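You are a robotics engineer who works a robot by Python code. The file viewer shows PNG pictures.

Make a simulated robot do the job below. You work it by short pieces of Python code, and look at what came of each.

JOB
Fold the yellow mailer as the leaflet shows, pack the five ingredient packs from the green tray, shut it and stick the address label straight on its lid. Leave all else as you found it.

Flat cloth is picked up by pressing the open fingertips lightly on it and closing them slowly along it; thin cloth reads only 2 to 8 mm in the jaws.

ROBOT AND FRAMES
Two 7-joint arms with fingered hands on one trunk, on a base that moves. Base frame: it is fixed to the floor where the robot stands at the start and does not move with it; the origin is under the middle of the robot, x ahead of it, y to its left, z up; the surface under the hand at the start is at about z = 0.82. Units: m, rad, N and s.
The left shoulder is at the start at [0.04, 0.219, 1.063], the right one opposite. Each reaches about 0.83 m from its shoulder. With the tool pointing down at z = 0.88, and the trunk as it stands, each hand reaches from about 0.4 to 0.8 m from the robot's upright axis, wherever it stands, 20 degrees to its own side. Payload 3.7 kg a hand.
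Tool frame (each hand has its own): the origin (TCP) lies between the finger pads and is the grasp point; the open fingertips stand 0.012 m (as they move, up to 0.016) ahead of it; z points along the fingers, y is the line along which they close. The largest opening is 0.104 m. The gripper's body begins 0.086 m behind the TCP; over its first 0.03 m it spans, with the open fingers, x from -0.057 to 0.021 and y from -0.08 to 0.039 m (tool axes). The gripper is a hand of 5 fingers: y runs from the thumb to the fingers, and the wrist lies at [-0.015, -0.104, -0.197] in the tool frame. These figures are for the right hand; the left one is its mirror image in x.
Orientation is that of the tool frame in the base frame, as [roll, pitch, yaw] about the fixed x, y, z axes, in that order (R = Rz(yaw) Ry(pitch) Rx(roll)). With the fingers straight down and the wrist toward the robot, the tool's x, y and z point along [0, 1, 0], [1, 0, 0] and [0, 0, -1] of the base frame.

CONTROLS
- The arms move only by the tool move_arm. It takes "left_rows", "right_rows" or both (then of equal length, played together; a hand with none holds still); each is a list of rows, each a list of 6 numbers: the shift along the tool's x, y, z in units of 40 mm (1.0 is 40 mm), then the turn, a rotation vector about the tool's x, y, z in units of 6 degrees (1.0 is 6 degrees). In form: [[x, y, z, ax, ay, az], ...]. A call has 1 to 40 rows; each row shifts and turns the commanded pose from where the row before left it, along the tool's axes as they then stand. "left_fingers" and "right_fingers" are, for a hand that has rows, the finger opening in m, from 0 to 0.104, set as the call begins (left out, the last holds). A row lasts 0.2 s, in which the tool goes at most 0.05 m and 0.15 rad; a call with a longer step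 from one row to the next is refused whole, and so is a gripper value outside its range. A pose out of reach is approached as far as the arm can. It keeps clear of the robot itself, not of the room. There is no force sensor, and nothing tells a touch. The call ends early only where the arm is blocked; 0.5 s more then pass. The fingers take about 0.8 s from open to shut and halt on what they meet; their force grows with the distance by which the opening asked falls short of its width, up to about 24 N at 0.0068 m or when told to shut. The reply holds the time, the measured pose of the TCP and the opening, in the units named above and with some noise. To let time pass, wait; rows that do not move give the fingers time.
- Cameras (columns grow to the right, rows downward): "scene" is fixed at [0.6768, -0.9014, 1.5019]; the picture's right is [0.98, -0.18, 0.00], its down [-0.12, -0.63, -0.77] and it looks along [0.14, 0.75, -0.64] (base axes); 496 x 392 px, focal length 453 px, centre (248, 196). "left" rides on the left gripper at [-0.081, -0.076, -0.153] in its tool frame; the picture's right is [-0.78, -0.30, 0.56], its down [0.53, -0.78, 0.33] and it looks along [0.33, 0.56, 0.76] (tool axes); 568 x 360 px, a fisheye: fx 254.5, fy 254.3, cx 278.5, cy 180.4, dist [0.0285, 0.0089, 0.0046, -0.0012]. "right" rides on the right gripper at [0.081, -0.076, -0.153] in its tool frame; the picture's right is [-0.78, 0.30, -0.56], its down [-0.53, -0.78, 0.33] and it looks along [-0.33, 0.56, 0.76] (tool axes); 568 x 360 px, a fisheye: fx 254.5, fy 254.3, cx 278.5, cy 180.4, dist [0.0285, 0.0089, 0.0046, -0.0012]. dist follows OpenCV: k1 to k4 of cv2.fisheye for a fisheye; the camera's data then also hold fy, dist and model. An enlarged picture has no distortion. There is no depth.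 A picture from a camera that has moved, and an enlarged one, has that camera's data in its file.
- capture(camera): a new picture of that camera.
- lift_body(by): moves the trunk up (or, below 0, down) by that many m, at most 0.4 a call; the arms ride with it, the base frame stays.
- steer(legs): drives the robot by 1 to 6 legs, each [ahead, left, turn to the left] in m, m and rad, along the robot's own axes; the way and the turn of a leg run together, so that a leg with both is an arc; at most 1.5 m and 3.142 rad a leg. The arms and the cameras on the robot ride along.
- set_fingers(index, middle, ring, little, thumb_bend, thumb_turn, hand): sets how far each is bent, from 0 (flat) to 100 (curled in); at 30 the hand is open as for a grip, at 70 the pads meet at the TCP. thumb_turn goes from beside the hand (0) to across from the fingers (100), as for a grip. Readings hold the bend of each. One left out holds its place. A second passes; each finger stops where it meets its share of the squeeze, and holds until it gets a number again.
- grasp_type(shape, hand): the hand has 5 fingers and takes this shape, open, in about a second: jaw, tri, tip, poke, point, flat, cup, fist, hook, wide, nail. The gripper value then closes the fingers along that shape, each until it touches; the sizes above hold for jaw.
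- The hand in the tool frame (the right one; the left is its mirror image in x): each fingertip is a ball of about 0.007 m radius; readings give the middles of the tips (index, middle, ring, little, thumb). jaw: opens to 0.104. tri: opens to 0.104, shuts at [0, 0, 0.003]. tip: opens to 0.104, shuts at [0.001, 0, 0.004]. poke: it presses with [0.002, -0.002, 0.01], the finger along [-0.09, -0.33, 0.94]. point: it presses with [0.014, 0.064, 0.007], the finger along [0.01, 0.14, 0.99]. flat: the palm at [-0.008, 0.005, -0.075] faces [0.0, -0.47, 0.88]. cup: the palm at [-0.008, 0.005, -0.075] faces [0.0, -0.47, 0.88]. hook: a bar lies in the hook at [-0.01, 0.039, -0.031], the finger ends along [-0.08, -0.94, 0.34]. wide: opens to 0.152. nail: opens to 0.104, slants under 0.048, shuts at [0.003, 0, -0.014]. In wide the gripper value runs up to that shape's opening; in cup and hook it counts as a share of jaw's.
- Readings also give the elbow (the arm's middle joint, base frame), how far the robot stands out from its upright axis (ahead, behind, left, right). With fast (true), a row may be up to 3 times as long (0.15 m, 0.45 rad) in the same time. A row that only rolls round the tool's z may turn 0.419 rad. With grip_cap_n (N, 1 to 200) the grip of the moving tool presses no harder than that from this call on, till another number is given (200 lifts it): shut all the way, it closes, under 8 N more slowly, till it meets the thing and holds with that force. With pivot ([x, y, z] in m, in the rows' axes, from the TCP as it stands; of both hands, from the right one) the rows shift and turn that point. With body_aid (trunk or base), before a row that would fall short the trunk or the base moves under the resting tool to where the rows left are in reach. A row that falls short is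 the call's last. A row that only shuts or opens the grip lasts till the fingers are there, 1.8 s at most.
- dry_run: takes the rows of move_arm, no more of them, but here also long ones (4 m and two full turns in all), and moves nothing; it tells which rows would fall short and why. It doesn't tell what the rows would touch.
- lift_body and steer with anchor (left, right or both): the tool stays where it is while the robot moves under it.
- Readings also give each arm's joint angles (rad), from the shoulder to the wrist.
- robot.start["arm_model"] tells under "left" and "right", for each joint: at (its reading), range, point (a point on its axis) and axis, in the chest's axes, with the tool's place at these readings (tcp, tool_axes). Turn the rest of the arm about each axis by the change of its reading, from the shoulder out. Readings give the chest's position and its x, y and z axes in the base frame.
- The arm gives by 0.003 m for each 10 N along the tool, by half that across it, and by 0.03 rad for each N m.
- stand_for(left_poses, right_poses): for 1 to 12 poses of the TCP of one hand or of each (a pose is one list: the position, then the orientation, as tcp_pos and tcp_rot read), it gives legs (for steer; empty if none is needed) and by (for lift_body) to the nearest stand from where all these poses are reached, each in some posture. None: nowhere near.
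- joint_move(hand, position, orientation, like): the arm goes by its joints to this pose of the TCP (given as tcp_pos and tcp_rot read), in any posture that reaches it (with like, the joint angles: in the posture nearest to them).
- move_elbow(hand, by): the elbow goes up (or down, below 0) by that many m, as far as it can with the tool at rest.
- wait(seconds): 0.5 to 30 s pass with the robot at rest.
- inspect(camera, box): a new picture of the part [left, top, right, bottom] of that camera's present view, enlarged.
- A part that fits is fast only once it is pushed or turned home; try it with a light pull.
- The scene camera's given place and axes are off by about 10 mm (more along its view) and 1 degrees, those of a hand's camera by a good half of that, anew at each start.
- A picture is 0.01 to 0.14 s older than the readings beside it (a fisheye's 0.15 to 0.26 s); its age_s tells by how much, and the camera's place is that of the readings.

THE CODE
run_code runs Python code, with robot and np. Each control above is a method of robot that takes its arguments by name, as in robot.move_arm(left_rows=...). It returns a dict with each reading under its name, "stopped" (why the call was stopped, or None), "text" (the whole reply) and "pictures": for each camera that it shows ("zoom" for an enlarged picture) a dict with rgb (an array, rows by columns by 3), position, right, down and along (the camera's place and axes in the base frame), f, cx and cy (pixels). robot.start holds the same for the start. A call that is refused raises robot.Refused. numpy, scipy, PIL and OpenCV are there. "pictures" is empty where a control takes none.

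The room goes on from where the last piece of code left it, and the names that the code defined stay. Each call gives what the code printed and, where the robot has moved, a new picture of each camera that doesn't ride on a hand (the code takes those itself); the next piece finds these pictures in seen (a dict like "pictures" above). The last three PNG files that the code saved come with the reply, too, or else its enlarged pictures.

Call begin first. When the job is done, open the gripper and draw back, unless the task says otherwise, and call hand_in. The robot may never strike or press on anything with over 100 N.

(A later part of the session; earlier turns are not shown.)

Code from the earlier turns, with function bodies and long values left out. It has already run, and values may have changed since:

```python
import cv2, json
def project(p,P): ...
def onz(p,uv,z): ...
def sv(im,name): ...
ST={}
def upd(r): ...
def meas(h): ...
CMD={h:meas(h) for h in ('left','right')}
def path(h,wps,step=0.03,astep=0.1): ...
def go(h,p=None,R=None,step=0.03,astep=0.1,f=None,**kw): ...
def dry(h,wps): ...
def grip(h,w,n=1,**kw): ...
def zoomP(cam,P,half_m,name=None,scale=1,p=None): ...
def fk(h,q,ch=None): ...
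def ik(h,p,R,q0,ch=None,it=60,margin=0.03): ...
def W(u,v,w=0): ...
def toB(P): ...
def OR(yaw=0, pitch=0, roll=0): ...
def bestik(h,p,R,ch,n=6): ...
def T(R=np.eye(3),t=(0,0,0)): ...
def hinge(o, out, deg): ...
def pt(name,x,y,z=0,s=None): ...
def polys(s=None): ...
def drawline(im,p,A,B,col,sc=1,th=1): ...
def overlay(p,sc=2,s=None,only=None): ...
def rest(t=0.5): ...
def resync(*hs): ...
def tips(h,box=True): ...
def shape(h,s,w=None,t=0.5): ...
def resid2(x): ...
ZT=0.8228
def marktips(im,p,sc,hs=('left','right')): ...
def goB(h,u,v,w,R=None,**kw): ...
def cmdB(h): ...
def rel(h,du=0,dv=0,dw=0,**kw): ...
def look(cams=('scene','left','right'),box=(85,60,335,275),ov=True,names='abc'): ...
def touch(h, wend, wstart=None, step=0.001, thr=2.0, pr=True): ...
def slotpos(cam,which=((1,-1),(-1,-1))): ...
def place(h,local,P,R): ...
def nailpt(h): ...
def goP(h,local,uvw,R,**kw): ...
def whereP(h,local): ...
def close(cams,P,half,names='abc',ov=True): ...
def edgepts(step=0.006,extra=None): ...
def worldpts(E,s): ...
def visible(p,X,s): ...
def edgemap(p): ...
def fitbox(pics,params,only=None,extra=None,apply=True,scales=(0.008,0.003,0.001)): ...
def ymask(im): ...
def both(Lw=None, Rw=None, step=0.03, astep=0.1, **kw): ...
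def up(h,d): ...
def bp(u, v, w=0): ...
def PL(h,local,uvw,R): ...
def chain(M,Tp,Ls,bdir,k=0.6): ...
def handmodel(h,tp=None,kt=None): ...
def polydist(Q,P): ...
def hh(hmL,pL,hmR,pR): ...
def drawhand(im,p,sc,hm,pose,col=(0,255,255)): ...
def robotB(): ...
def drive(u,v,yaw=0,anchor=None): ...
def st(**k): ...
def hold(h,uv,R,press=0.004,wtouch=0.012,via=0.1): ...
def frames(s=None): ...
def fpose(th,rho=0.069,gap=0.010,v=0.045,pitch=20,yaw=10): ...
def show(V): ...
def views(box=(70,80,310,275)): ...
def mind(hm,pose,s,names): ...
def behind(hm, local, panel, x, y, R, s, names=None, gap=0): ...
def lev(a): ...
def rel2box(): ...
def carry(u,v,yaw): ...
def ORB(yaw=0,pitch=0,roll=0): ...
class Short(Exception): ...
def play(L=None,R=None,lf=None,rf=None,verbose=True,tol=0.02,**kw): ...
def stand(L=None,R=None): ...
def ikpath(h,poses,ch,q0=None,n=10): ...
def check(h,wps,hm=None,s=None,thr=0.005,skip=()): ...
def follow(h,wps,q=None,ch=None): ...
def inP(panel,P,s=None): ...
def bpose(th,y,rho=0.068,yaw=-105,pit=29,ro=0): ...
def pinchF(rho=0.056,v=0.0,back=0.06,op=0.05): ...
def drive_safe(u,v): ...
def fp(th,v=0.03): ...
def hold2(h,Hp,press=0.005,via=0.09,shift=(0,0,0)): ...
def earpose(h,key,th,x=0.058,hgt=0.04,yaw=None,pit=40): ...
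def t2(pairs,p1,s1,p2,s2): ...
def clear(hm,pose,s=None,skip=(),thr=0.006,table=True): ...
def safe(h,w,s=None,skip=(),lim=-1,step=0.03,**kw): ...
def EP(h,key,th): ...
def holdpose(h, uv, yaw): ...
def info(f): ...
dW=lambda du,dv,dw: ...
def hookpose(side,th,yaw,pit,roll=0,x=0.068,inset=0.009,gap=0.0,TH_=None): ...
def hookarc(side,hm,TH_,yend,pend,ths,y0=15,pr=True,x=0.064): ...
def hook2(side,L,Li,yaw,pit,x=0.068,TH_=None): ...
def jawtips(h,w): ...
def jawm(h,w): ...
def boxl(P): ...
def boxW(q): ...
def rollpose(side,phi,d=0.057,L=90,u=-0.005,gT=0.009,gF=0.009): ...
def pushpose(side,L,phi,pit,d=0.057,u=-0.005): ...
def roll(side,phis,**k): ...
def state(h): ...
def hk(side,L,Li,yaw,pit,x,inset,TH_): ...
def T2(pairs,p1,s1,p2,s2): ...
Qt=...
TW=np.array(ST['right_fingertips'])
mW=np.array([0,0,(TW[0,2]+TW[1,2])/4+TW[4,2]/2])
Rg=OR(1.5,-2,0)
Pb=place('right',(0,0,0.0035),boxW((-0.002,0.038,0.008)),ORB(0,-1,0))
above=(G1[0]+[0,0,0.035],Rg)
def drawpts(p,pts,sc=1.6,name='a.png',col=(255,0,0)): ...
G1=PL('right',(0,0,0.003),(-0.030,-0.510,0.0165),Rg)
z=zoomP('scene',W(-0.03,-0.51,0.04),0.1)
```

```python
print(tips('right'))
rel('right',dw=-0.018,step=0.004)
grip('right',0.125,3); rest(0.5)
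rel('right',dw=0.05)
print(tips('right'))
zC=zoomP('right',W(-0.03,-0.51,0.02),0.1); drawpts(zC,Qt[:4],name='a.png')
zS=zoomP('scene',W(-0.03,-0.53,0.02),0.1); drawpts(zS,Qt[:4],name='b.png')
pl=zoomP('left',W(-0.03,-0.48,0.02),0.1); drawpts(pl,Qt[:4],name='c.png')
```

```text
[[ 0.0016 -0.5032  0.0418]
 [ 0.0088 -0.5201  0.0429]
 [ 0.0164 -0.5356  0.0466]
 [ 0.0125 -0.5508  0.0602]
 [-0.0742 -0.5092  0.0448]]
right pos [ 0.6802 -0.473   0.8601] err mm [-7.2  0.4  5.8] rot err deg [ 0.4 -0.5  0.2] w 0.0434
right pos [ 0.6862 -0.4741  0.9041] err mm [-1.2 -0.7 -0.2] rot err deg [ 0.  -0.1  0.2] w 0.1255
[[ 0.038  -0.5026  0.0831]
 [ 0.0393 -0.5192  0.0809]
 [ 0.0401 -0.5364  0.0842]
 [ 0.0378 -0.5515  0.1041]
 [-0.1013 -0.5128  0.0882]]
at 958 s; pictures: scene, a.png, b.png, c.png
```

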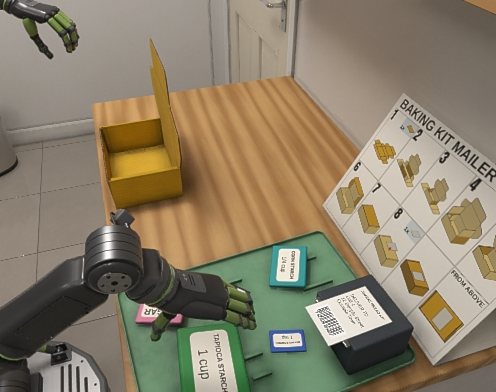

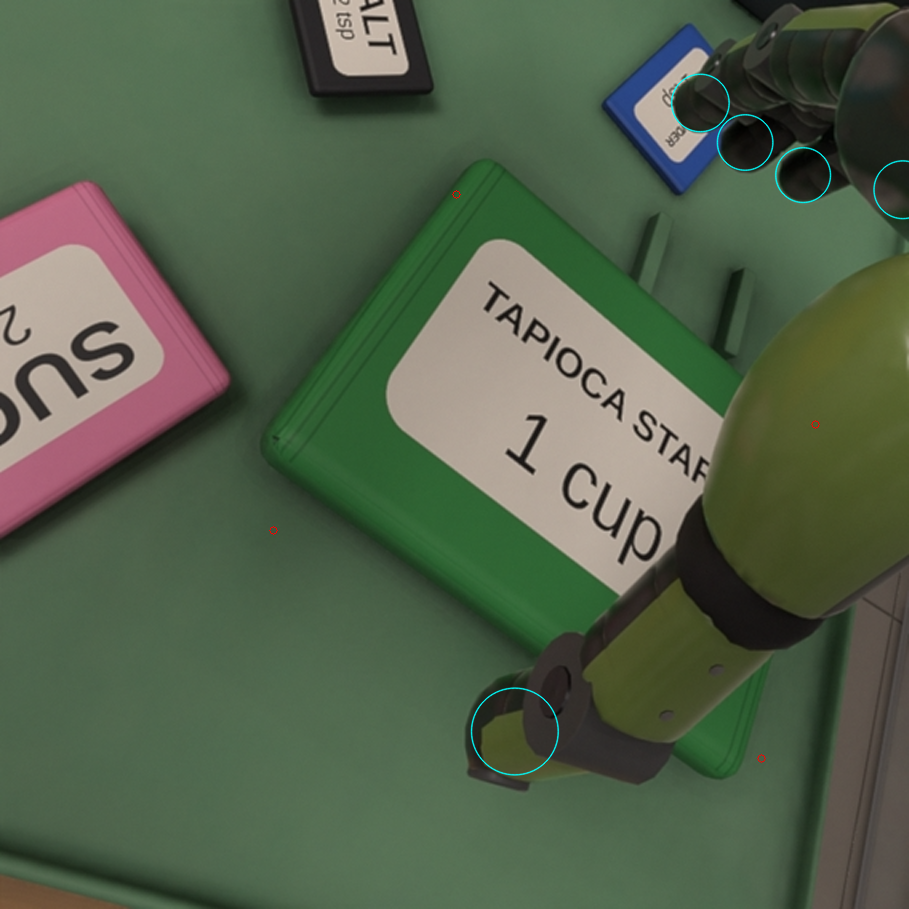

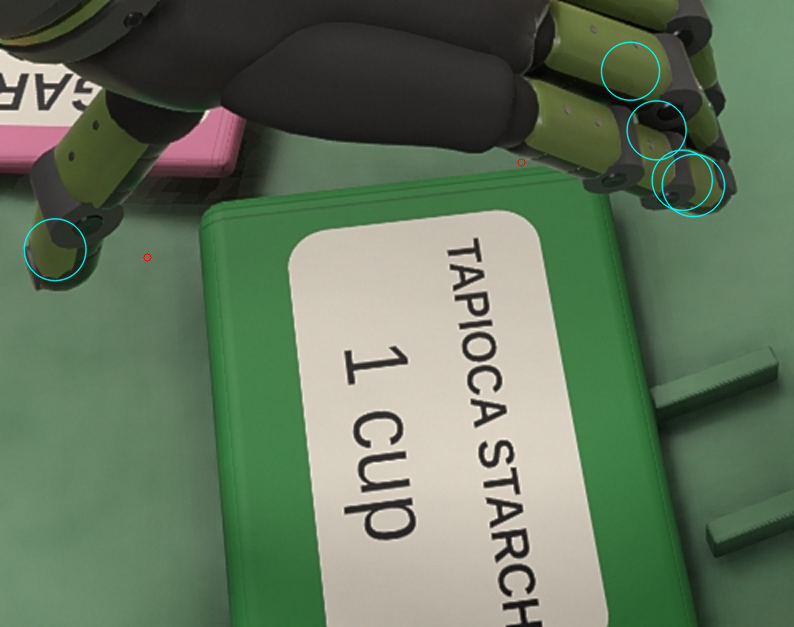

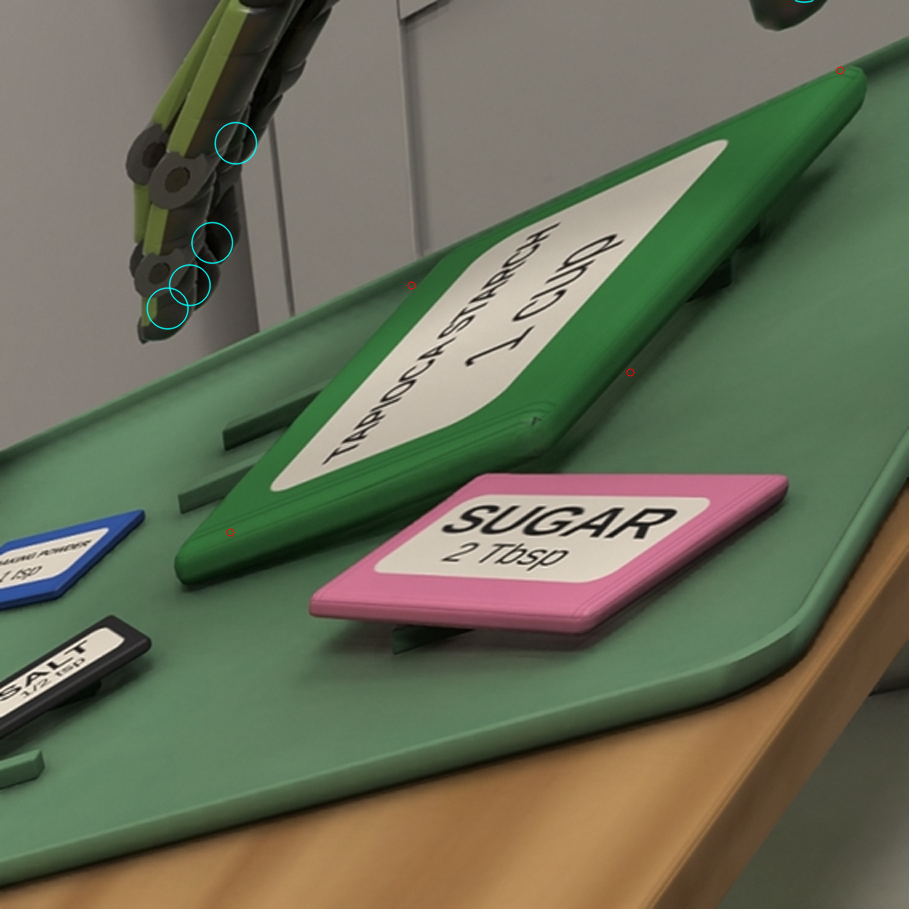

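```python
print('right-left'); T2([((276,439),(536,421)),((487,163),(181,556)),((497,281),(322,453)),((667,214),(180,496)),((604,104),(57,595)),((229,382),(483,476)),((88,183),(311,602))],zC,1.6,pl,1.6)
print('right-scene'); T2([((276,439),(207,215)),((497,281),(478,240)),((505,452),(348,350)),((667,214),(770,348))],zC,1.6,zS,1.6)
for nm,p_,uv,z_ in [('FL',zC,(268,447),0.02),('BL',zC,(490,165),0.012),('FR',zC,(728,775),0.018),('front mid',zS,(229,620),0.02),('front top',zS,(201,220),0.02),('back1',zS,(612,205),0.012),('back2',zS,(697,620),0.012),('rib1a',zS,(657,400),0.010),('rib1b',zS,(775,355),0.010),('rib2a',zS,(710,533),0.010)]:
    print(nm,toB(onz(p_,(np.array(uv)+.5)/1.6-.5,ZT+z_)).round(4))
```

```text
right-left
   [-0.0646 -0.4662  0.0223] [0. 0.]
   [ 0.0327 -0.4786  0.0138] [0.2 0.2]
   [-0.0017 -0.4946  0.0232] [0.2 0.2]
   [ 0.0625 -0.5415  0.0065] [0.6 0.6]
   [ 0.087  -0.5057  0.003 ] [0.2 0.2]
   [-0.0581 -0.4513  0.0187] [0.1 0.1]
   [-0.0367 -0.403   0.0215] [0.1 0.1]
right-scene
   [-0.0643 -0.4666  0.0202] [0.2 0.2]
   [-0.0008 -0.4954  0.0209] [0.1 0.1]
   [-0.0399 -0.5169  0.0228] [0.6 0.6]
   [ 0.0615 -0.5402  0.0092] [0.3 0.3]
FL [-0.0664 -0.4659  0.02  ]
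BL [ 0.0342 -0.48    0.012 ]
FR [-0.0824 -0.6146  0.018 ]
front mid [-0.0803 -0.5734  0.02  ]
front top [-0.0663 -0.4675  0.02  ]
back1 [ 0.0359 -0.4902  0.012 ]
back2 [ 0.0222 -0.6022  0.012 ]
rib1a [ 0.0306 -0.5453  0.01  ]
rib1b [ 0.0621 -0.5427  0.01  ]
rib2a [ 0.0321 -0.582   0.01  ]
at 958 s; pictures: none, as the robot has not moved
```

```python
grip('right',0.116,2)
Rg=OR(-7,-2,0)
G1=PL('right',(0,0,0.003),(-0.0175,-0.499,0.016),Rg)
safe('right',[(G1[0]+[0,0,0.03],Rg)])
play(R=path('right',[G1],0.008)); print(tips('right')[[0,1,2,4]])
for k in range(6):
    go('right',CMD['right'][0]+[0,0,-0.002],verbose=False); rest(0.5)
    e=(meas('right')[0]-CMD['right'][0])*1000
    print('cmd w %.4f'%cmdB('right')[2],e.round(1),tips('right')[[0,1,2,4],2])
    if e[2]>1.0: break
z=zoomP('right',W(-0.02,-0.50,0.01),0.09); drawpts(z,Qt[:1],name='a.png')
z=zoomP('left',W(-0.02,-0.48,0.02),0.09); drawpts(z,Qt[:1],name='b.png')
```

```text
right hand would fall short: row 1 (row 1: joint 5, 7 at its end (1 is at the shoulder); short by 0.033 m and 0.14 rad; another posture of the arm reaches the last pose; with body_aid the robot looks for a place from which the rows are in reach)
right fingertips at the last pose, as now bent (base f
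Traceback (most recent call last):
  File "code133", line 4, in <module>
    safe('right',[(G1[0]+[0,0,0.03],Rg)])
    ~~~~^^^^^^^^^^^^^^^^^^^^^^^^^^^^^^^^^
  File "code74", line 15, in safe
    if any(v<lim for v in c.values()) or not t.startswith('every'): print(t[:300]); raise Short()
                                                                                    ^^^^^^^^^^^^^
Short
at 959 s; pictures: scene
```

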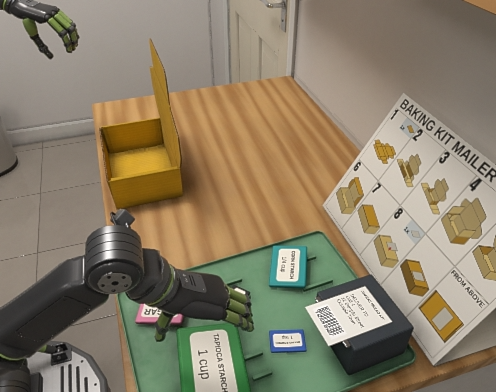

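```python
am=robot.start['arm_model']['right']
print(ST['right_joint angles'],ST['right_elbow'])
print([j['range'] for j in am['joints']] if 'joints' in am else am)
print(dry('right',[(G1[0]+[0,0,0.03],Rg),G1])[:400])
r=robot.move_elbow(hand='right',by=0.1); upd(r); print(r['text'][:200]); print(ST['right_joint angles'],ST['right_elbow'])
print(dry('right',[(G1[0]+[0,0,0.03],Rg),G1])[:400])
```

```text
[0.34, 0.234, 0.185, 1.848, -2.85, 1.614, 3.007] [0.3468, -0.4938, 0.9431]
{'at': [-0.35884, 2.22355, 0.48817, 1.7394, 1.86017, -0.9355, 0.53966], 'range': [[-1.15192, 2.96706], [-0.40143, 2.56563], [-2.56563, 2.56563], [0.03491, 2.51327], [-2.86234, 2.86234], [-2.00713, 2.00713], [-3.00197, 3.00197]], 'point': [[0.0382, -0.1491, 0.0009], [0.0382, -0.2176, 0.001], [0.0584, -0.2931, 0.0552], [0.1247, -0.4636, 0.1826], [0.2172, -0.4395, 0.1887], [0.3981, -0.3571, 0.1775], [0.4313, -0.3571, 0.1337]], 'axis': [[0.0, -1.0, 0.0014], [-0.9369, 0.0005, 0.3495], [0.2123, -0.7936, 0.5702], [-0.1942, 0.5376, 0.8205], [0.9085, 0.414, -0.0563], [0.41, -0.8575, 0.311], [0.604, -0.0003, -0.797]], 'slides': [False, False, False, False, False, False, False], 'tcp': [0.5031, -0.3422, -0.0194], 'tool_axes': [[-0.0005, 1.0, -0.0007], [1.0, 0.0005, 0.0027], [0.0027, -0.0007, -1.0]]}
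right hand would fall short: row 1 (row 1: joint 5, 7 at its end (1 is at the shoulder); short by 0.033 m and 0.14 rad; another posture of the arm reaches the last pose; with body_aid the robot looks for a place from which the rows are in reach)
right fingertips at the last pose, as now bent (base frame): [[0.762, -0.457, 0.839], [0.762, -0.474, 0.838], [0.763, -0.491, 0.842], [0.76, -0.506, 0.862
time: 959.9
left_tcp_pos: [0.4332, 0.2832, 1.0656]
left_tcp_rot: [2.793, 0.005, 1.153]
left_grip_width: 0.0498
left_shape: jaw
left_bend: [51.0, 51.0, 51.0, 51.0, 51.0, 100.0]
left_fingertips: [[-0.00
[0.34, 0.234, 0.185, 1.848, -2.85, 1.614, 3.007] [0.3468, -0.4938, 0.9431]
right hand would fall short: row 1 (row 1: joint 5, 7 at its end (1 is at the shoulder); short by 0.033 m and 0.14 rad; another posture of the arm reaches the last pose; with body_aid the robot looks for a place from which the rows are in reach)
right fingertips at the last pose, as now bent (base frame): [[0.762, -0.457, 0.839], [0.762, -0.474, 0.838], [0.763, -0.491, 0.842], [0.76, -0.506, 0.862
at 960 s; pictures: scene
```

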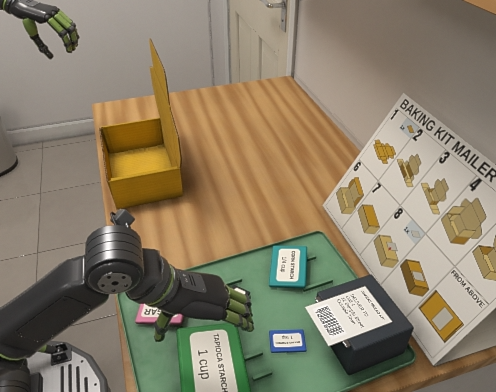

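```python
print(ST['left_joint angles'])
Pf=PL('right',(0,0,0),(-0.10,-0.50,0.27),OR(10,40,0))
safe('right',[(CMD['right'][0]+[0,0,0.06],OR(5,15,0)),Pf])
q=np.array(ST['right_joint angles']); print(q)
print(fk('right',q))
```

```text
[-0.243, 0.801, 1.037, 1.953, 1.641, -1.592, -0.616]
right pos [ 0.6138 -0.4708  1.0922] err mm [-2.8  0.4 -0.6] rot err deg [-0.1  0.   0.2] w 0.113
[ 0.122  0.202  0.583  2.482 -2.342  1.414  2.894]
(array([ 0.613 , -0.4684,  1.094 ]), array([[-0.2856,  0.7335,  0.6168],
       [ 0.9583,  0.2206,  0.1814],
       [-0.0029,  0.6429, -0.766 ]]), array([[ 0.2107, -0.3589,  1.227 ],
       [ 0.2181, -0.427 ,  1.2272],
       [ 0.2316, -0.4449,  1.1348],
       [ 0.2805, -0.4958,  0.9233],
       [ 0.3354, -0.5168,  0.9989],
       [ 0.4191, -0.5416,  1.1779],
       [ 0.4704, -0.5263,  1.1655]]), array([[ 0.1092, -0.994 ,  0.0024],
       [-0.9864, -0.1087, -0.1229],
       [ 0.1419, -0.1887, -0.9718],
       [-0.4743, -0.8746,  0.1006],
       [ 0.4203, -0.1245,  0.8987],
       [-0.2242,  0.9456,  0.2359],
       [ 0.934 ,  0.2776, -0.2248]]))
at 962 s; pictures: scene
```

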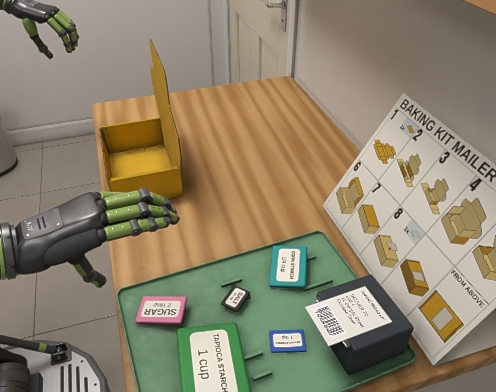

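```python
p,R=CMD['right']
for q0 in [[0.12,0.2,0.58,2.4,0.8,-1.4,-0.25],[0,0.8,0.8,2.2,1.3,-1.3,0.2],[-0.36,1.5,0.6,2.1,1.6,-1.0,0.5],[-0.36,2.2,0.49,1.74,1.86,-0.94,0.54]]:
    r=ik('right',p,R,np.array(q0)); qn=r[0]; print(np.round(qn,2),r[1:])
    P=np.array([toB(fk('right',q+(qn-q)*t)[0]) for t in np.linspace(0,1,9)])
    print('  tcp range',P.min(0).round(3),P.max(0).round(3),'elbow',toB(fk('right',qn)[2][3]).round(3))
    print('  ',follow('right',[(G1[0]+[0,0,0.03],Rg),G1],q=qn))
```

```text
[ 0.12  0.21  0.58  2.47  0.8  -1.4  -0.25] (np.float64(3.53092352485183e-06),)
  tcp range [-0.179 -0.637  0.27 ] [-0.081 -0.448  0.539] elbow [-0.436 -0.489  0.101]
   [(array([ 0.3243,  0.1311,  0.1731,  1.7793,  0.1063, -1.5117, -0.037 ]), np.float64(1.1283366205031855e-05)), (array([ 0.2851,  0.1219,  0.1735,  1.7246,  0.1038, -1.4173, -0.0429]), np.float64(5.7290251130039e-06))]
[-0.11  0.57  0.47  2.47  0.8  -1.08  0.08] (np.float64(2.4786907346286636e-05),)
  tcp range [-0.166 -0.571  0.27 ] [-0.078 -0.424  0.523] elbow [-0.501 -0.592  0.143]
   [(array([ 0.3137,  0.4476, -0.1087,  1.7793,  0.3286, -1.4375,  0.2976]), np.float64(1.0880282557661024e-05)), (array([ 0.2762,  0.4329, -0.1183,  1.7246,  0.307 , -1.3482,  0.2911]), np.float64(6.041334605683892e-06))]
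[-0.43  1.02  0.48  2.47  0.61 -0.72  0.6 ] (np.float64(2.832496409350283e-06),)
  tcp range [-0.162 -0.505  0.27 ] [-0.086 -0.412  0.474] elbow [-0.541 -0.687  0.254]
   [(array([ 0.4387,  0.7787, -0.4938,  1.7793,  0.5341, -1.2799,  0.6439]), np.float64(1.7424540807578148e-05)), (array([ 0.4024,  0.7559, -0.5115,  1.7247,  0.4947, -1.204 ,  0.6428]), np.float64(6.403558905098206e-06))]
[-0.43  1.02  0.48  2.47  0.61 -0.72  0.6 ] (np.float64(4.569848202527922e-05),)
  tcp range [-0.162 -0.504  0.27 ] [-0.086 -0.412  0.474] elbow [-0.541 -0.687  0.254]
   [(array([ 0.4393,  0.7794, -0.4949,  1.7793,  0.5345, -1.2795,  0.6447]), np.float64(1.744830232539699e-05)), (array([ 0.403 ,  0.7566, -0.5127,  1.7247,  0.4951, -1.2036,  0.6436]), np.float64(6.403282558187023e-06))]
at 962 s; pictures: none, as the robot has not moved
```

```python
from scipy.spatial.transform import Rotation as Rot_
def jmove(h,pose,like):
    r=robot.joint_move(hand=h,position=[float(x) for x in pose[0]],orientation=[float(x) for x in Rot_.from_matrix(pose[1]).as_euler('xyz')],like=[float(x) for x in like]); upd(r)
    print(r['stopped'],ST[h+'_joint angles']); resync('left','right')
jmove('right',(p,R),[-0.43,1.02,0.48,2.4,0.61,-0.72,0.6])
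safe('right',[(G1[0]+[0,0,0.08],OR(-5,8,0)),(G1[0]+[0,0,0.03],Rg)])
print(ST['right_joint angles'],ST['right_grip_width'])
play(R=path('right',[G1],0.008)); print(tips('right')[[0,1,2,4]])
for k in range(6):
    go('right',CMD['right'][0]+[0,0,-0.002],verbose=False); rest(0.5)
    e=(meas('right')[0]-CMD['right'][0])*1000
    print('cmd w %.4f'%cmdB('right')[2],e.round(1),tips('right')[[0,1,2,4],2])
    if e[2]>1.5: break
z=zoomP('right',W(-0.02,-0.50,0.01),0.09); drawpts(z,Qt[:1],name='a.png')
z=zoomP('left',W(-0.02,-0.48,0.02),0.09); drawpts(z,Qt[:1],name='b.png')
```

```text
None [-0.571, 1.154, 0.538, 2.477, 0.464, -0.654, 0.831]
right pos [ 0.699  -0.4602  0.8694] err mm [ 0.4  0.9 -2.4] rot err deg [0.2 0.1 0.3] w 0.113
[0.489, 0.831, -0.586, 1.782, 0.565, -1.246, 0.705] 0.113
right pos [ 0.6989 -0.4617  0.8392] err mm [ 0.3 -0.6 -2.6] rot err deg [0.2 0.1 0.3] w 0.113
[[ 0.0479 -0.5017  0.0146]
 [ 0.0461 -0.5179  0.0131]
 [ 0.0452 -0.5352  0.0177]
 [-0.081  -0.4923  0.0201]]
cmd w 0.0170 [ 1.3  0.3 -1.1] [0.0141 0.0126 0.0172 0.0196]
cmd w 0.0150 [ 1.1  1.1 -2.3] [0.0109 0.0094 0.014  0.0164]
cmd w 0.0130 [ 1.8  0.6 -1.2] [0.0101 0.0086 0.0132 0.0154]
cmd w 0.0110 [ 0.   1.3 -0.7] [0.0104 0.0087 0.0116 0.0132]
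cmd w 0.0090 [-0.1  1.3  1.1] [0.0106 0.008  0.0119 0.0126]
cmd w 0.0070 [1.1 0.3 2.9] [0.0107 0.0087 0.012  0.0121]
at 979 s; pictures: scene, a.png, b.png
```

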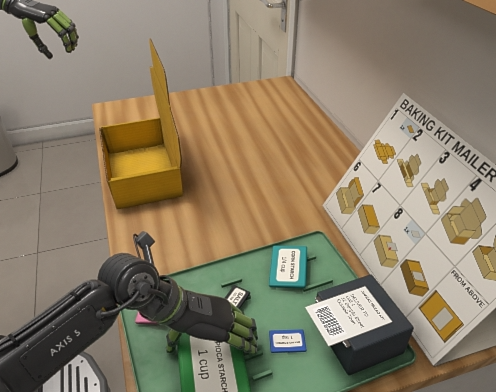

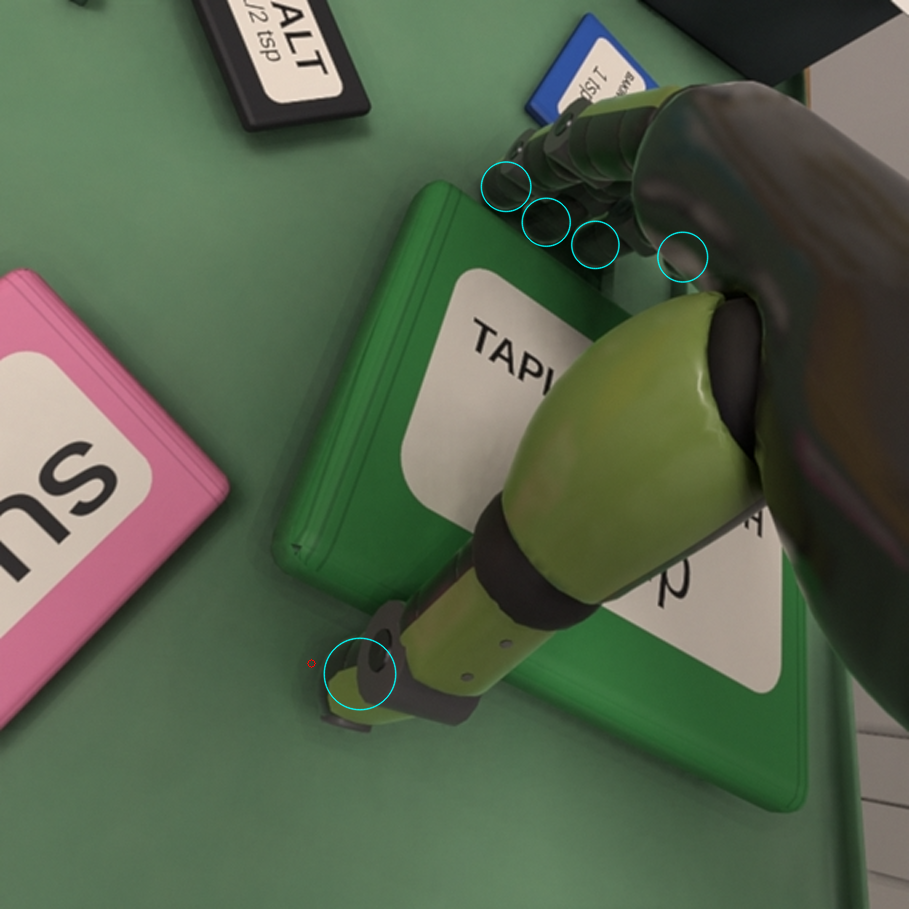

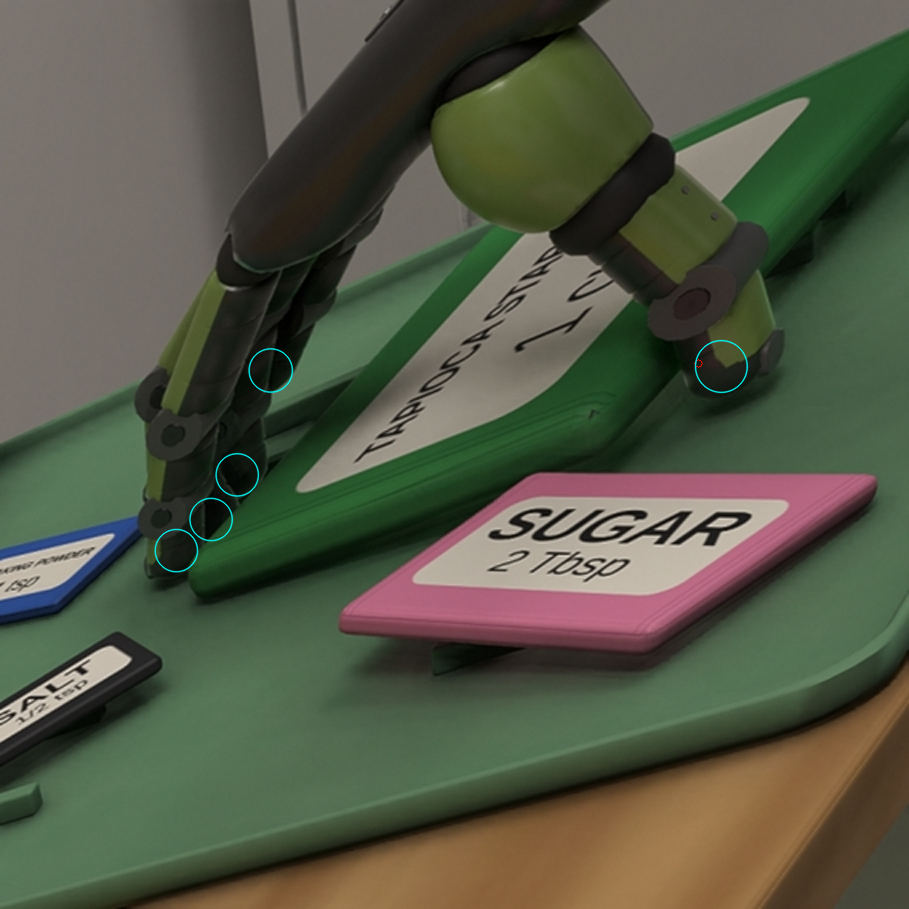

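```python
go('right',CMD['right'][0]+[0,0,0.002],verbose=False)
grip('right',0.0,3,grip_cap_n=22); rest(0.5); print(ST['right_grip_width']); print(tips('right'))
rel('right',dw=0.008,step=0.003); print(tips('right'))
rel('right',dw=0.014,step=0.004); rest(0.5)
print(ST['right_grip_width']); print(tips('right'))
z=zoomP('right',W(-0.02,-0.50,0.03),0.09); drawpts(z,Qt[:1],name='a.png')
z=zoomP('left',W(-0.02,-0.48,0.04),0.09); drawpts(z,Qt[:1],name='b.png')
```

```text
0.0954
[[ 0.0421 -0.4996  0.0096]
 [ 0.0371 -0.5156  0.0097]
 [ 0.0343 -0.5335  0.0122]
 [ 0.0347 -0.5481  0.0333]
 [-0.0759 -0.491   0.0118]]
right pos [ 0.6984 -0.4611  0.8377] err mm [-0.2 -0.  -2.1] rot err deg [0.2 0.  0.3] w 0.0954
[[ 0.0428 -0.5003  0.0103]
 [ 0.0378 -0.5162  0.0103]
 [ 0.0349 -0.5342  0.0129]
 [ 0.0357 -0.5487  0.034 ]
 [-0.0751 -0.4915  0.0144]]
right pos [ 0.6948 -0.4598  0.8569] err mm [-3.8  1.3  3.1] rot err deg [-0.2 -0.3  0.2] w 0.0876
0.0858
[[ 0.0214 -0.497   0.0273]
 [ 0.0219 -0.5129  0.0296]
 [ 0.0194 -0.5301  0.0327]
 [ 0.0319 -0.5469  0.0542]
 [-0.0677 -0.4895  0.0308]]
at 984 s; pictures: scene, a.png, b.png
```

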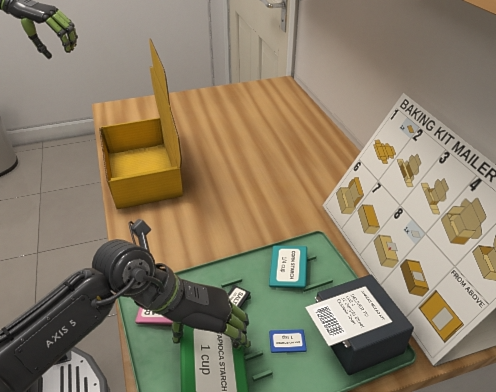

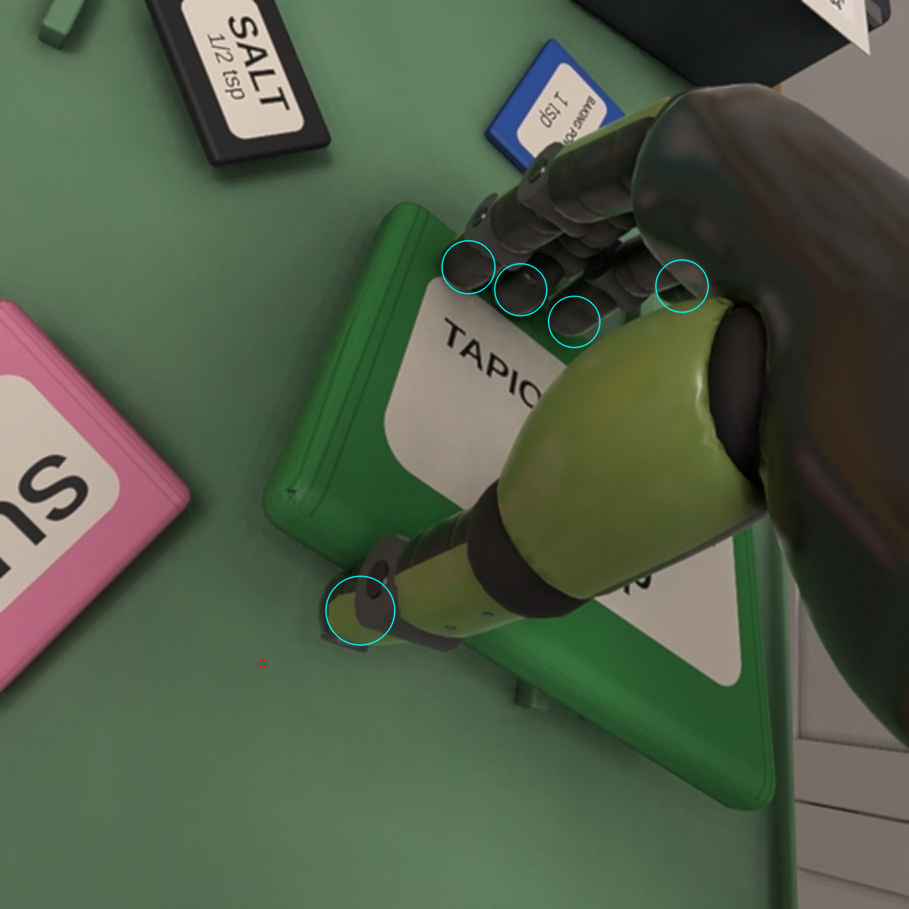

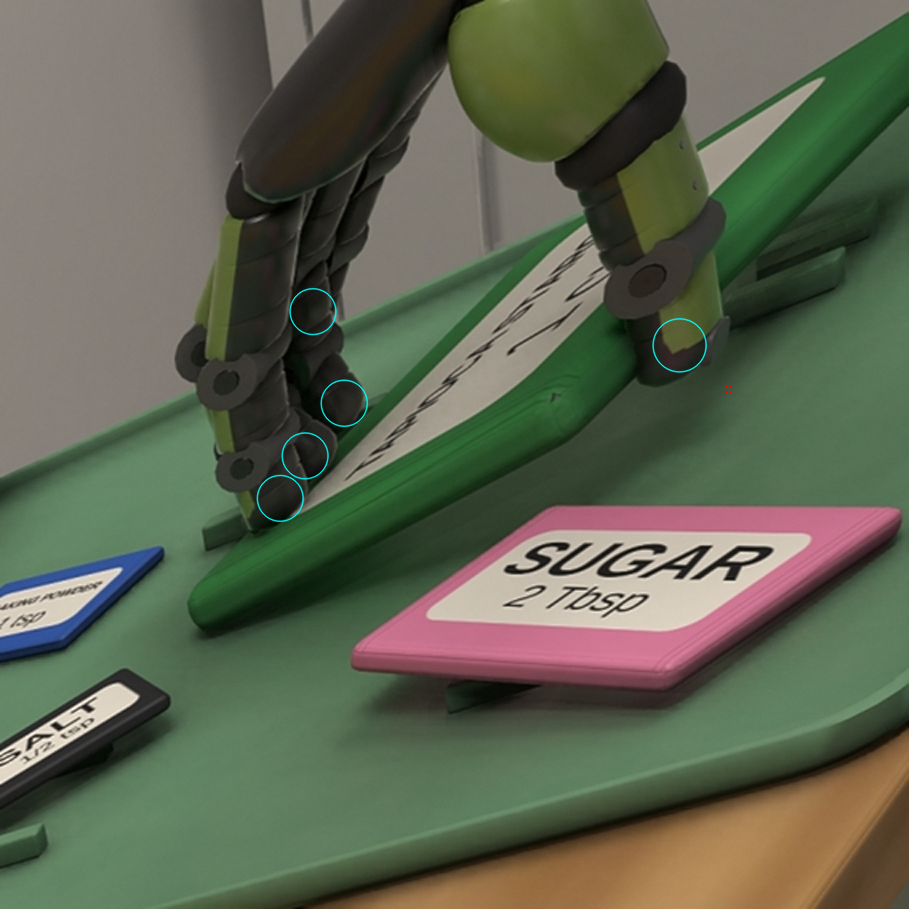

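```python
for uv in [(845,255),(878,200),(735,292),(757,252)]:
    print(toB(onz(z,(np.array(uv)+.5)/1.6-.5,ZT+0.009)).round(4))
zr=zoomP('right',W(-0.065,-0.57,0.008),0.04); sv(cv2.resize(zr['rgb'],None,fx=1.6,fy=1.6),'a.png')
zl=zoomP('left',W(-0.05,-0.57,0.008),0.04); sv(cv2.resize(zl['rgb'],None,fx=1.6,fy=1.6),'b.png')
p,R=CMD['right']
play(R=path('right',[(p+[0,0,-0.008],R)],0.004),rf=0.118); rest(0.5)
rel('right',dw=0.05)
zC=zoomP('right',W(-0.03,-0.53,0.02),0.11); drawpts(zC,Qt[:1],name='c.png')
```

```text
[-0.0748 -0.5557  0.009 ]
[-0.0725 -0.5802  0.009 ]
[-0.0528 -0.5592  0.009 ]
[-0.0504 -0.5782  0.009 ]
right pos [ 0.6998 -0.4617  0.8426] err mm [ 1.2 -0.6 -3.2] rot err deg [-0.2  0.3  0.2] w 0.1188
right pos [ 0.6992 -0.461   0.8941] err mm [ 0.6  0.1 -1.7] rot err deg [-0.2  0.2  0.2] w 0.1186
at 986 s; pictures: scene, a.png, b.png, c.png
```

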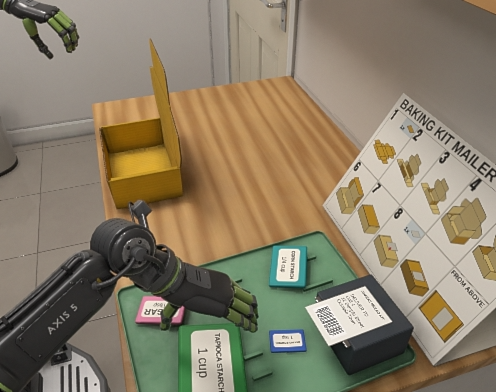

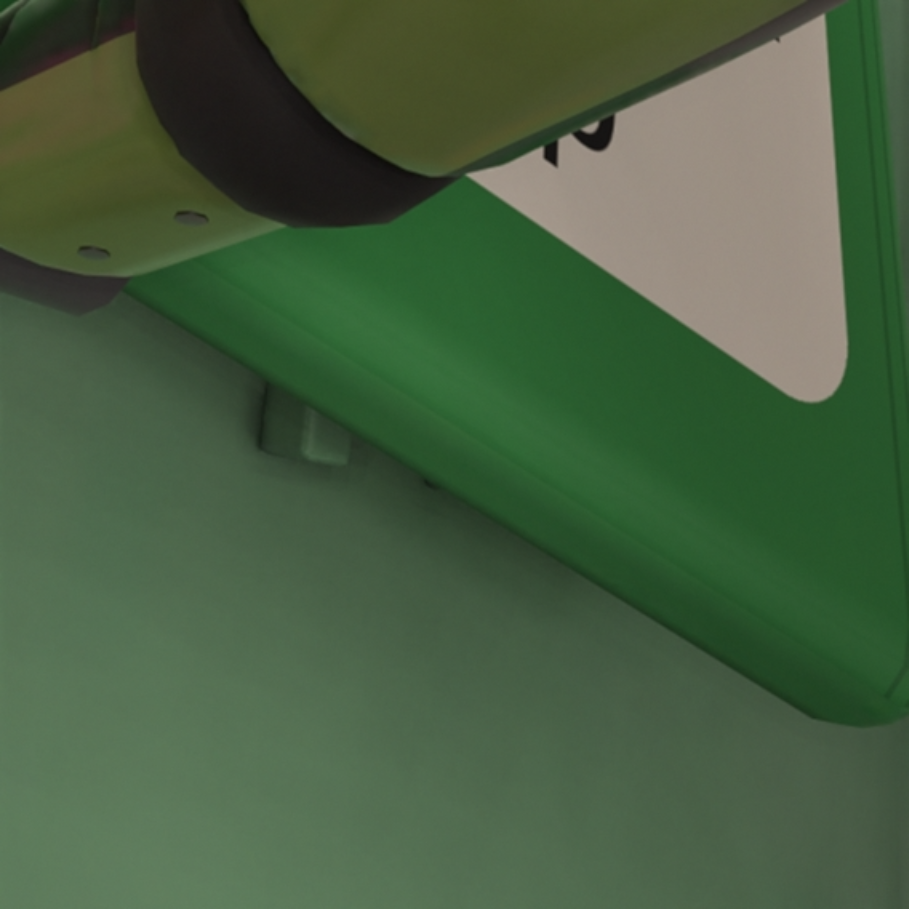

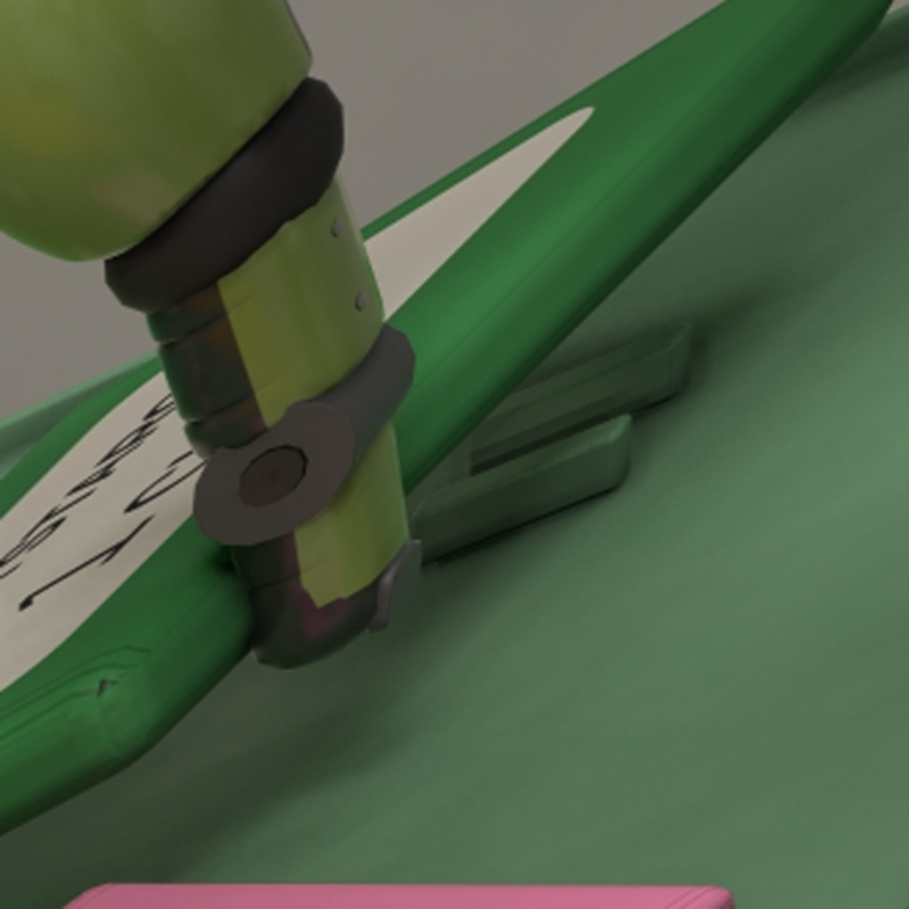

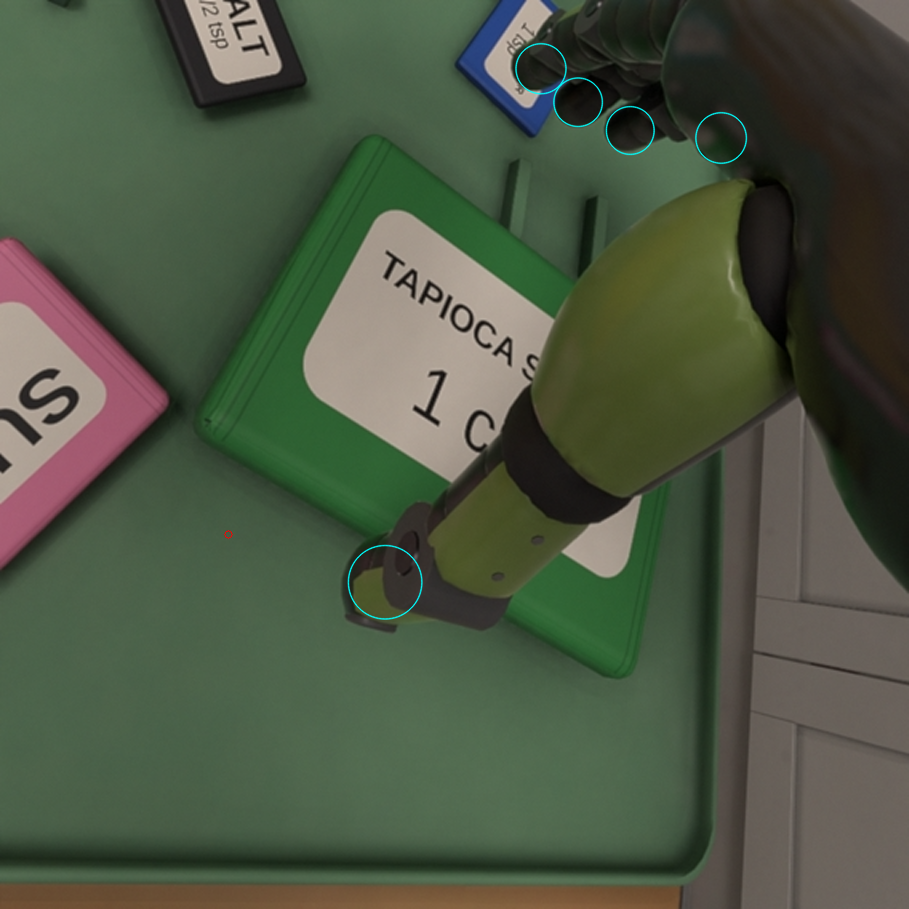

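```python
def OZ(p_,uv,z_,sc=1.6): return toB(onz(p_,(np.array(uv)+.5)/sc-.5,ZT+z_))
FL=OZ(zC,(198,428),0.018); BL=OZ(zC,(378,137),0.013); FR=OZ(zC,(624,676),0.017)
print(FL,BL,FR)
ctr=(BL+FR)/2; d=FL-FR; yawp=np.degrees(np.arctan2(d[1],d[0]))-90; print(ctr,yawp,np.linalg.norm(FL-FR),np.linalg.norm(FL-BL))
```

```text
[-0.0609 -0.4609  0.018 ] [ 0.0381 -0.4824  0.013 ] [-0.0889 -0.6091  0.017 ]
[-0.0254 -0.5457  0.015 ] -10.680897905150573 0.15078557383041055 0.10148396801651105
at 986 s; pictures: none, as the robot has not moved
```

```python
Rg=OR(-11,-2,0)
c=ctr[:2]+0.046*np.array([np.sin(np.radians(11)),np.cos(np.radians(11))]); print(c)
G1=(W(c[0],c[1],0.0145),Rg)
safe('right',[(G1[0]+[0,0,0.03],Rg)])
play(R=path('right',[G1],0.008)); print(tips('right')[[0,1,2,4]])
grip('right',0.0,3,grip_cap_n=10); rest(0.5); print(ST['right_grip_width']); print(tips('right')[[0,1,2,4]])
for k in range(3):
    rel('right',du=-0.0115,dv=-0.0075,step=0.004)
    print(tips('right')[[0,1,2,4]])
z=zoomP('right',W(-0.05,-0.54,0.02),0.1); drawpts(z,Qt[:1],name='a.png')
z=zoomP('left',W(-0.05,-0.52,0.02),0.09); drawpts(z,Qt[:1],name='b.png')
```

```text
[-0.0166 -0.5006]
near: {'middle3-tray': 8.9}
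right pos [ 0.7001 -0.4628  0.8659] err mm [ 0.5 -0.3 -1.4] rot err deg [-0.3  0.3  0.3] w 0.1186
right pos [ 0.7008 -0.462   0.8362] err mm [ 1.2  0.5 -1.1] rot err deg [-0.5  0.   0.4] w 0.1186
[[ 0.0501 -0.5069  0.0129]
 [ 0.0476 -0.5226  0.0109]
 [ 0.0445 -0.5404  0.0151]
 [-0.0812 -0.4877  0.0172]]
0.1024
[[ 0.0441 -0.5052  0.0108]
 [ 0.0385 -0.5221  0.0114]
 [ 0.0378 -0.5388  0.0166]
 [-0.0716 -0.4903  0.0181]]
right pos [ 0.692  -0.4693  0.8397] err mm [3.  2.  2.4] rot err deg [-0.3 -0.4  0.9] w 0.1059
[[ 0.0337 -0.5097  0.0128]
 [ 0.0269 -0.5271  0.0122]
 [ 0.0272 -0.5429  0.0172]
 [-0.0843 -0.4962  0.0169]]
right pos [ 0.6804 -0.4768  0.8389] err mm [2.  3.2 1.6] rot err deg [-0.1 -0.2  0.5] w 0.1078
[[ 0.0213 -0.5162  0.0118]
 [ 0.0152 -0.5323  0.0101]
 [ 0.0129 -0.55    0.0142]
 [-0.0948 -0.5007  0.0177]]
right pos [ 0.6694 -0.4869  0.8383] err mm [1.6 1.8 1. ] rot err deg [-0.1 -0.2  0.5] w 0.1053
[[ 0.0093 -0.5251  0.0112]
 [ 0.0024 -0.5422  0.0096]
 [-0.0002 -0.5582  0.014 ]
 [-0.1077 -0.5109  0.0168]]
at 994 s; pictures: scene, a.png, b.png
```

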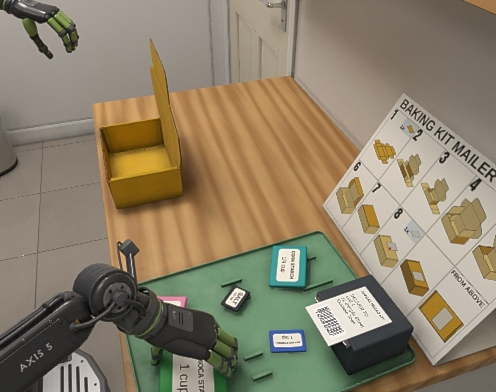

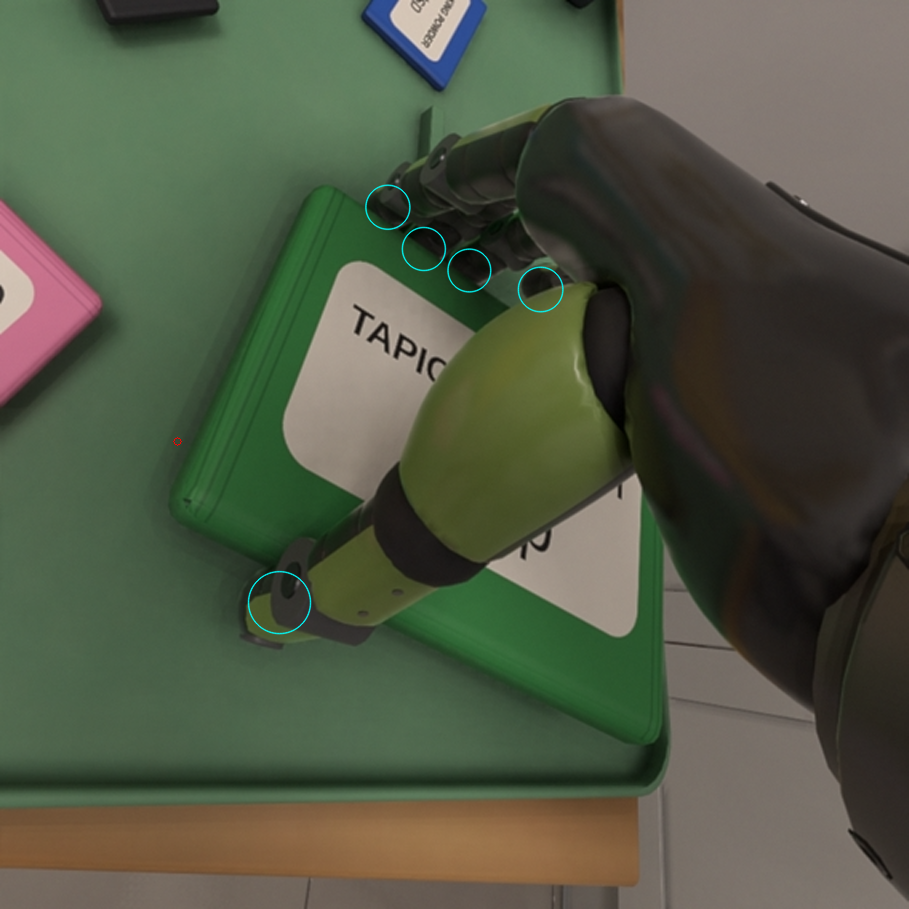

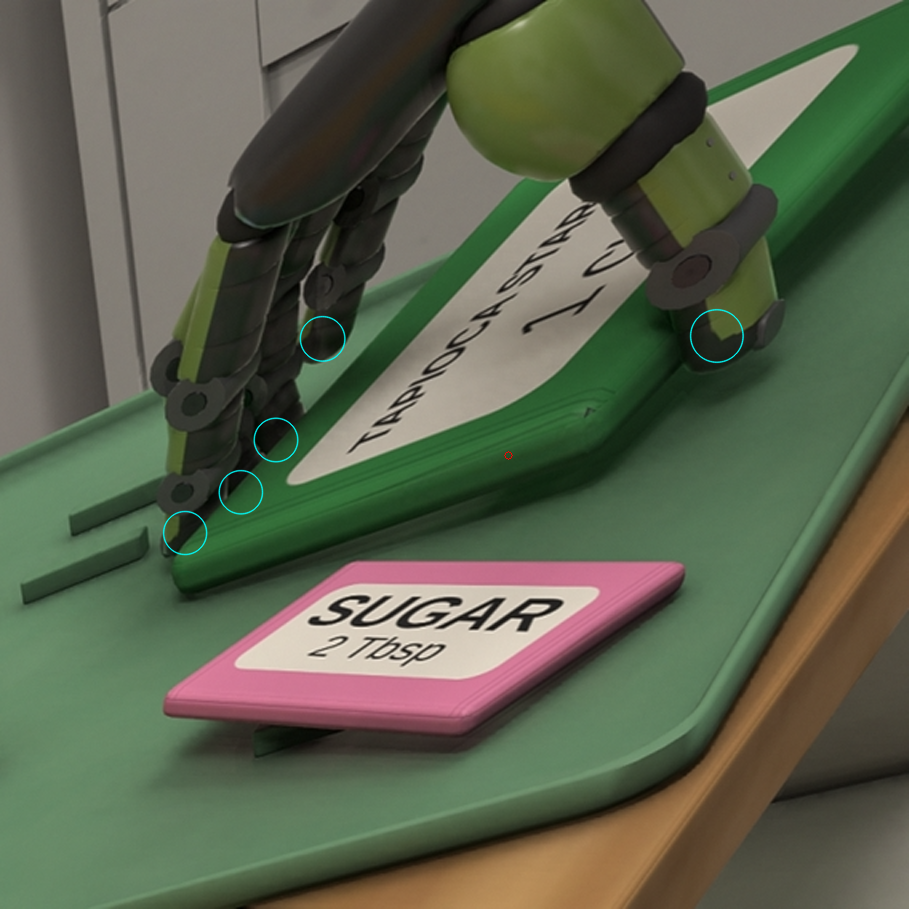

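```python
grip('right',0.12,3); rest(0.5)
rel('right',dw=0.06,step=0.01)
zC=zoomP('right',W(-0.06,-0.55,0.02),0.11); drawpts(zC,Qt[:1],name='a.png')
pl=zoomP('left',W(-0.06,-0.53,0.02),0.09); drawpts(pl,Qt[:1],name='b.png')
```

```text
right pos [ 0.6686 -0.4899  0.8969] err mm [ 0.8 -1.2 -0.4] rot err deg [-0.1  0.1  0.3] w 0.1197
at 998 s; pictures: scene, a.png, b.png
```

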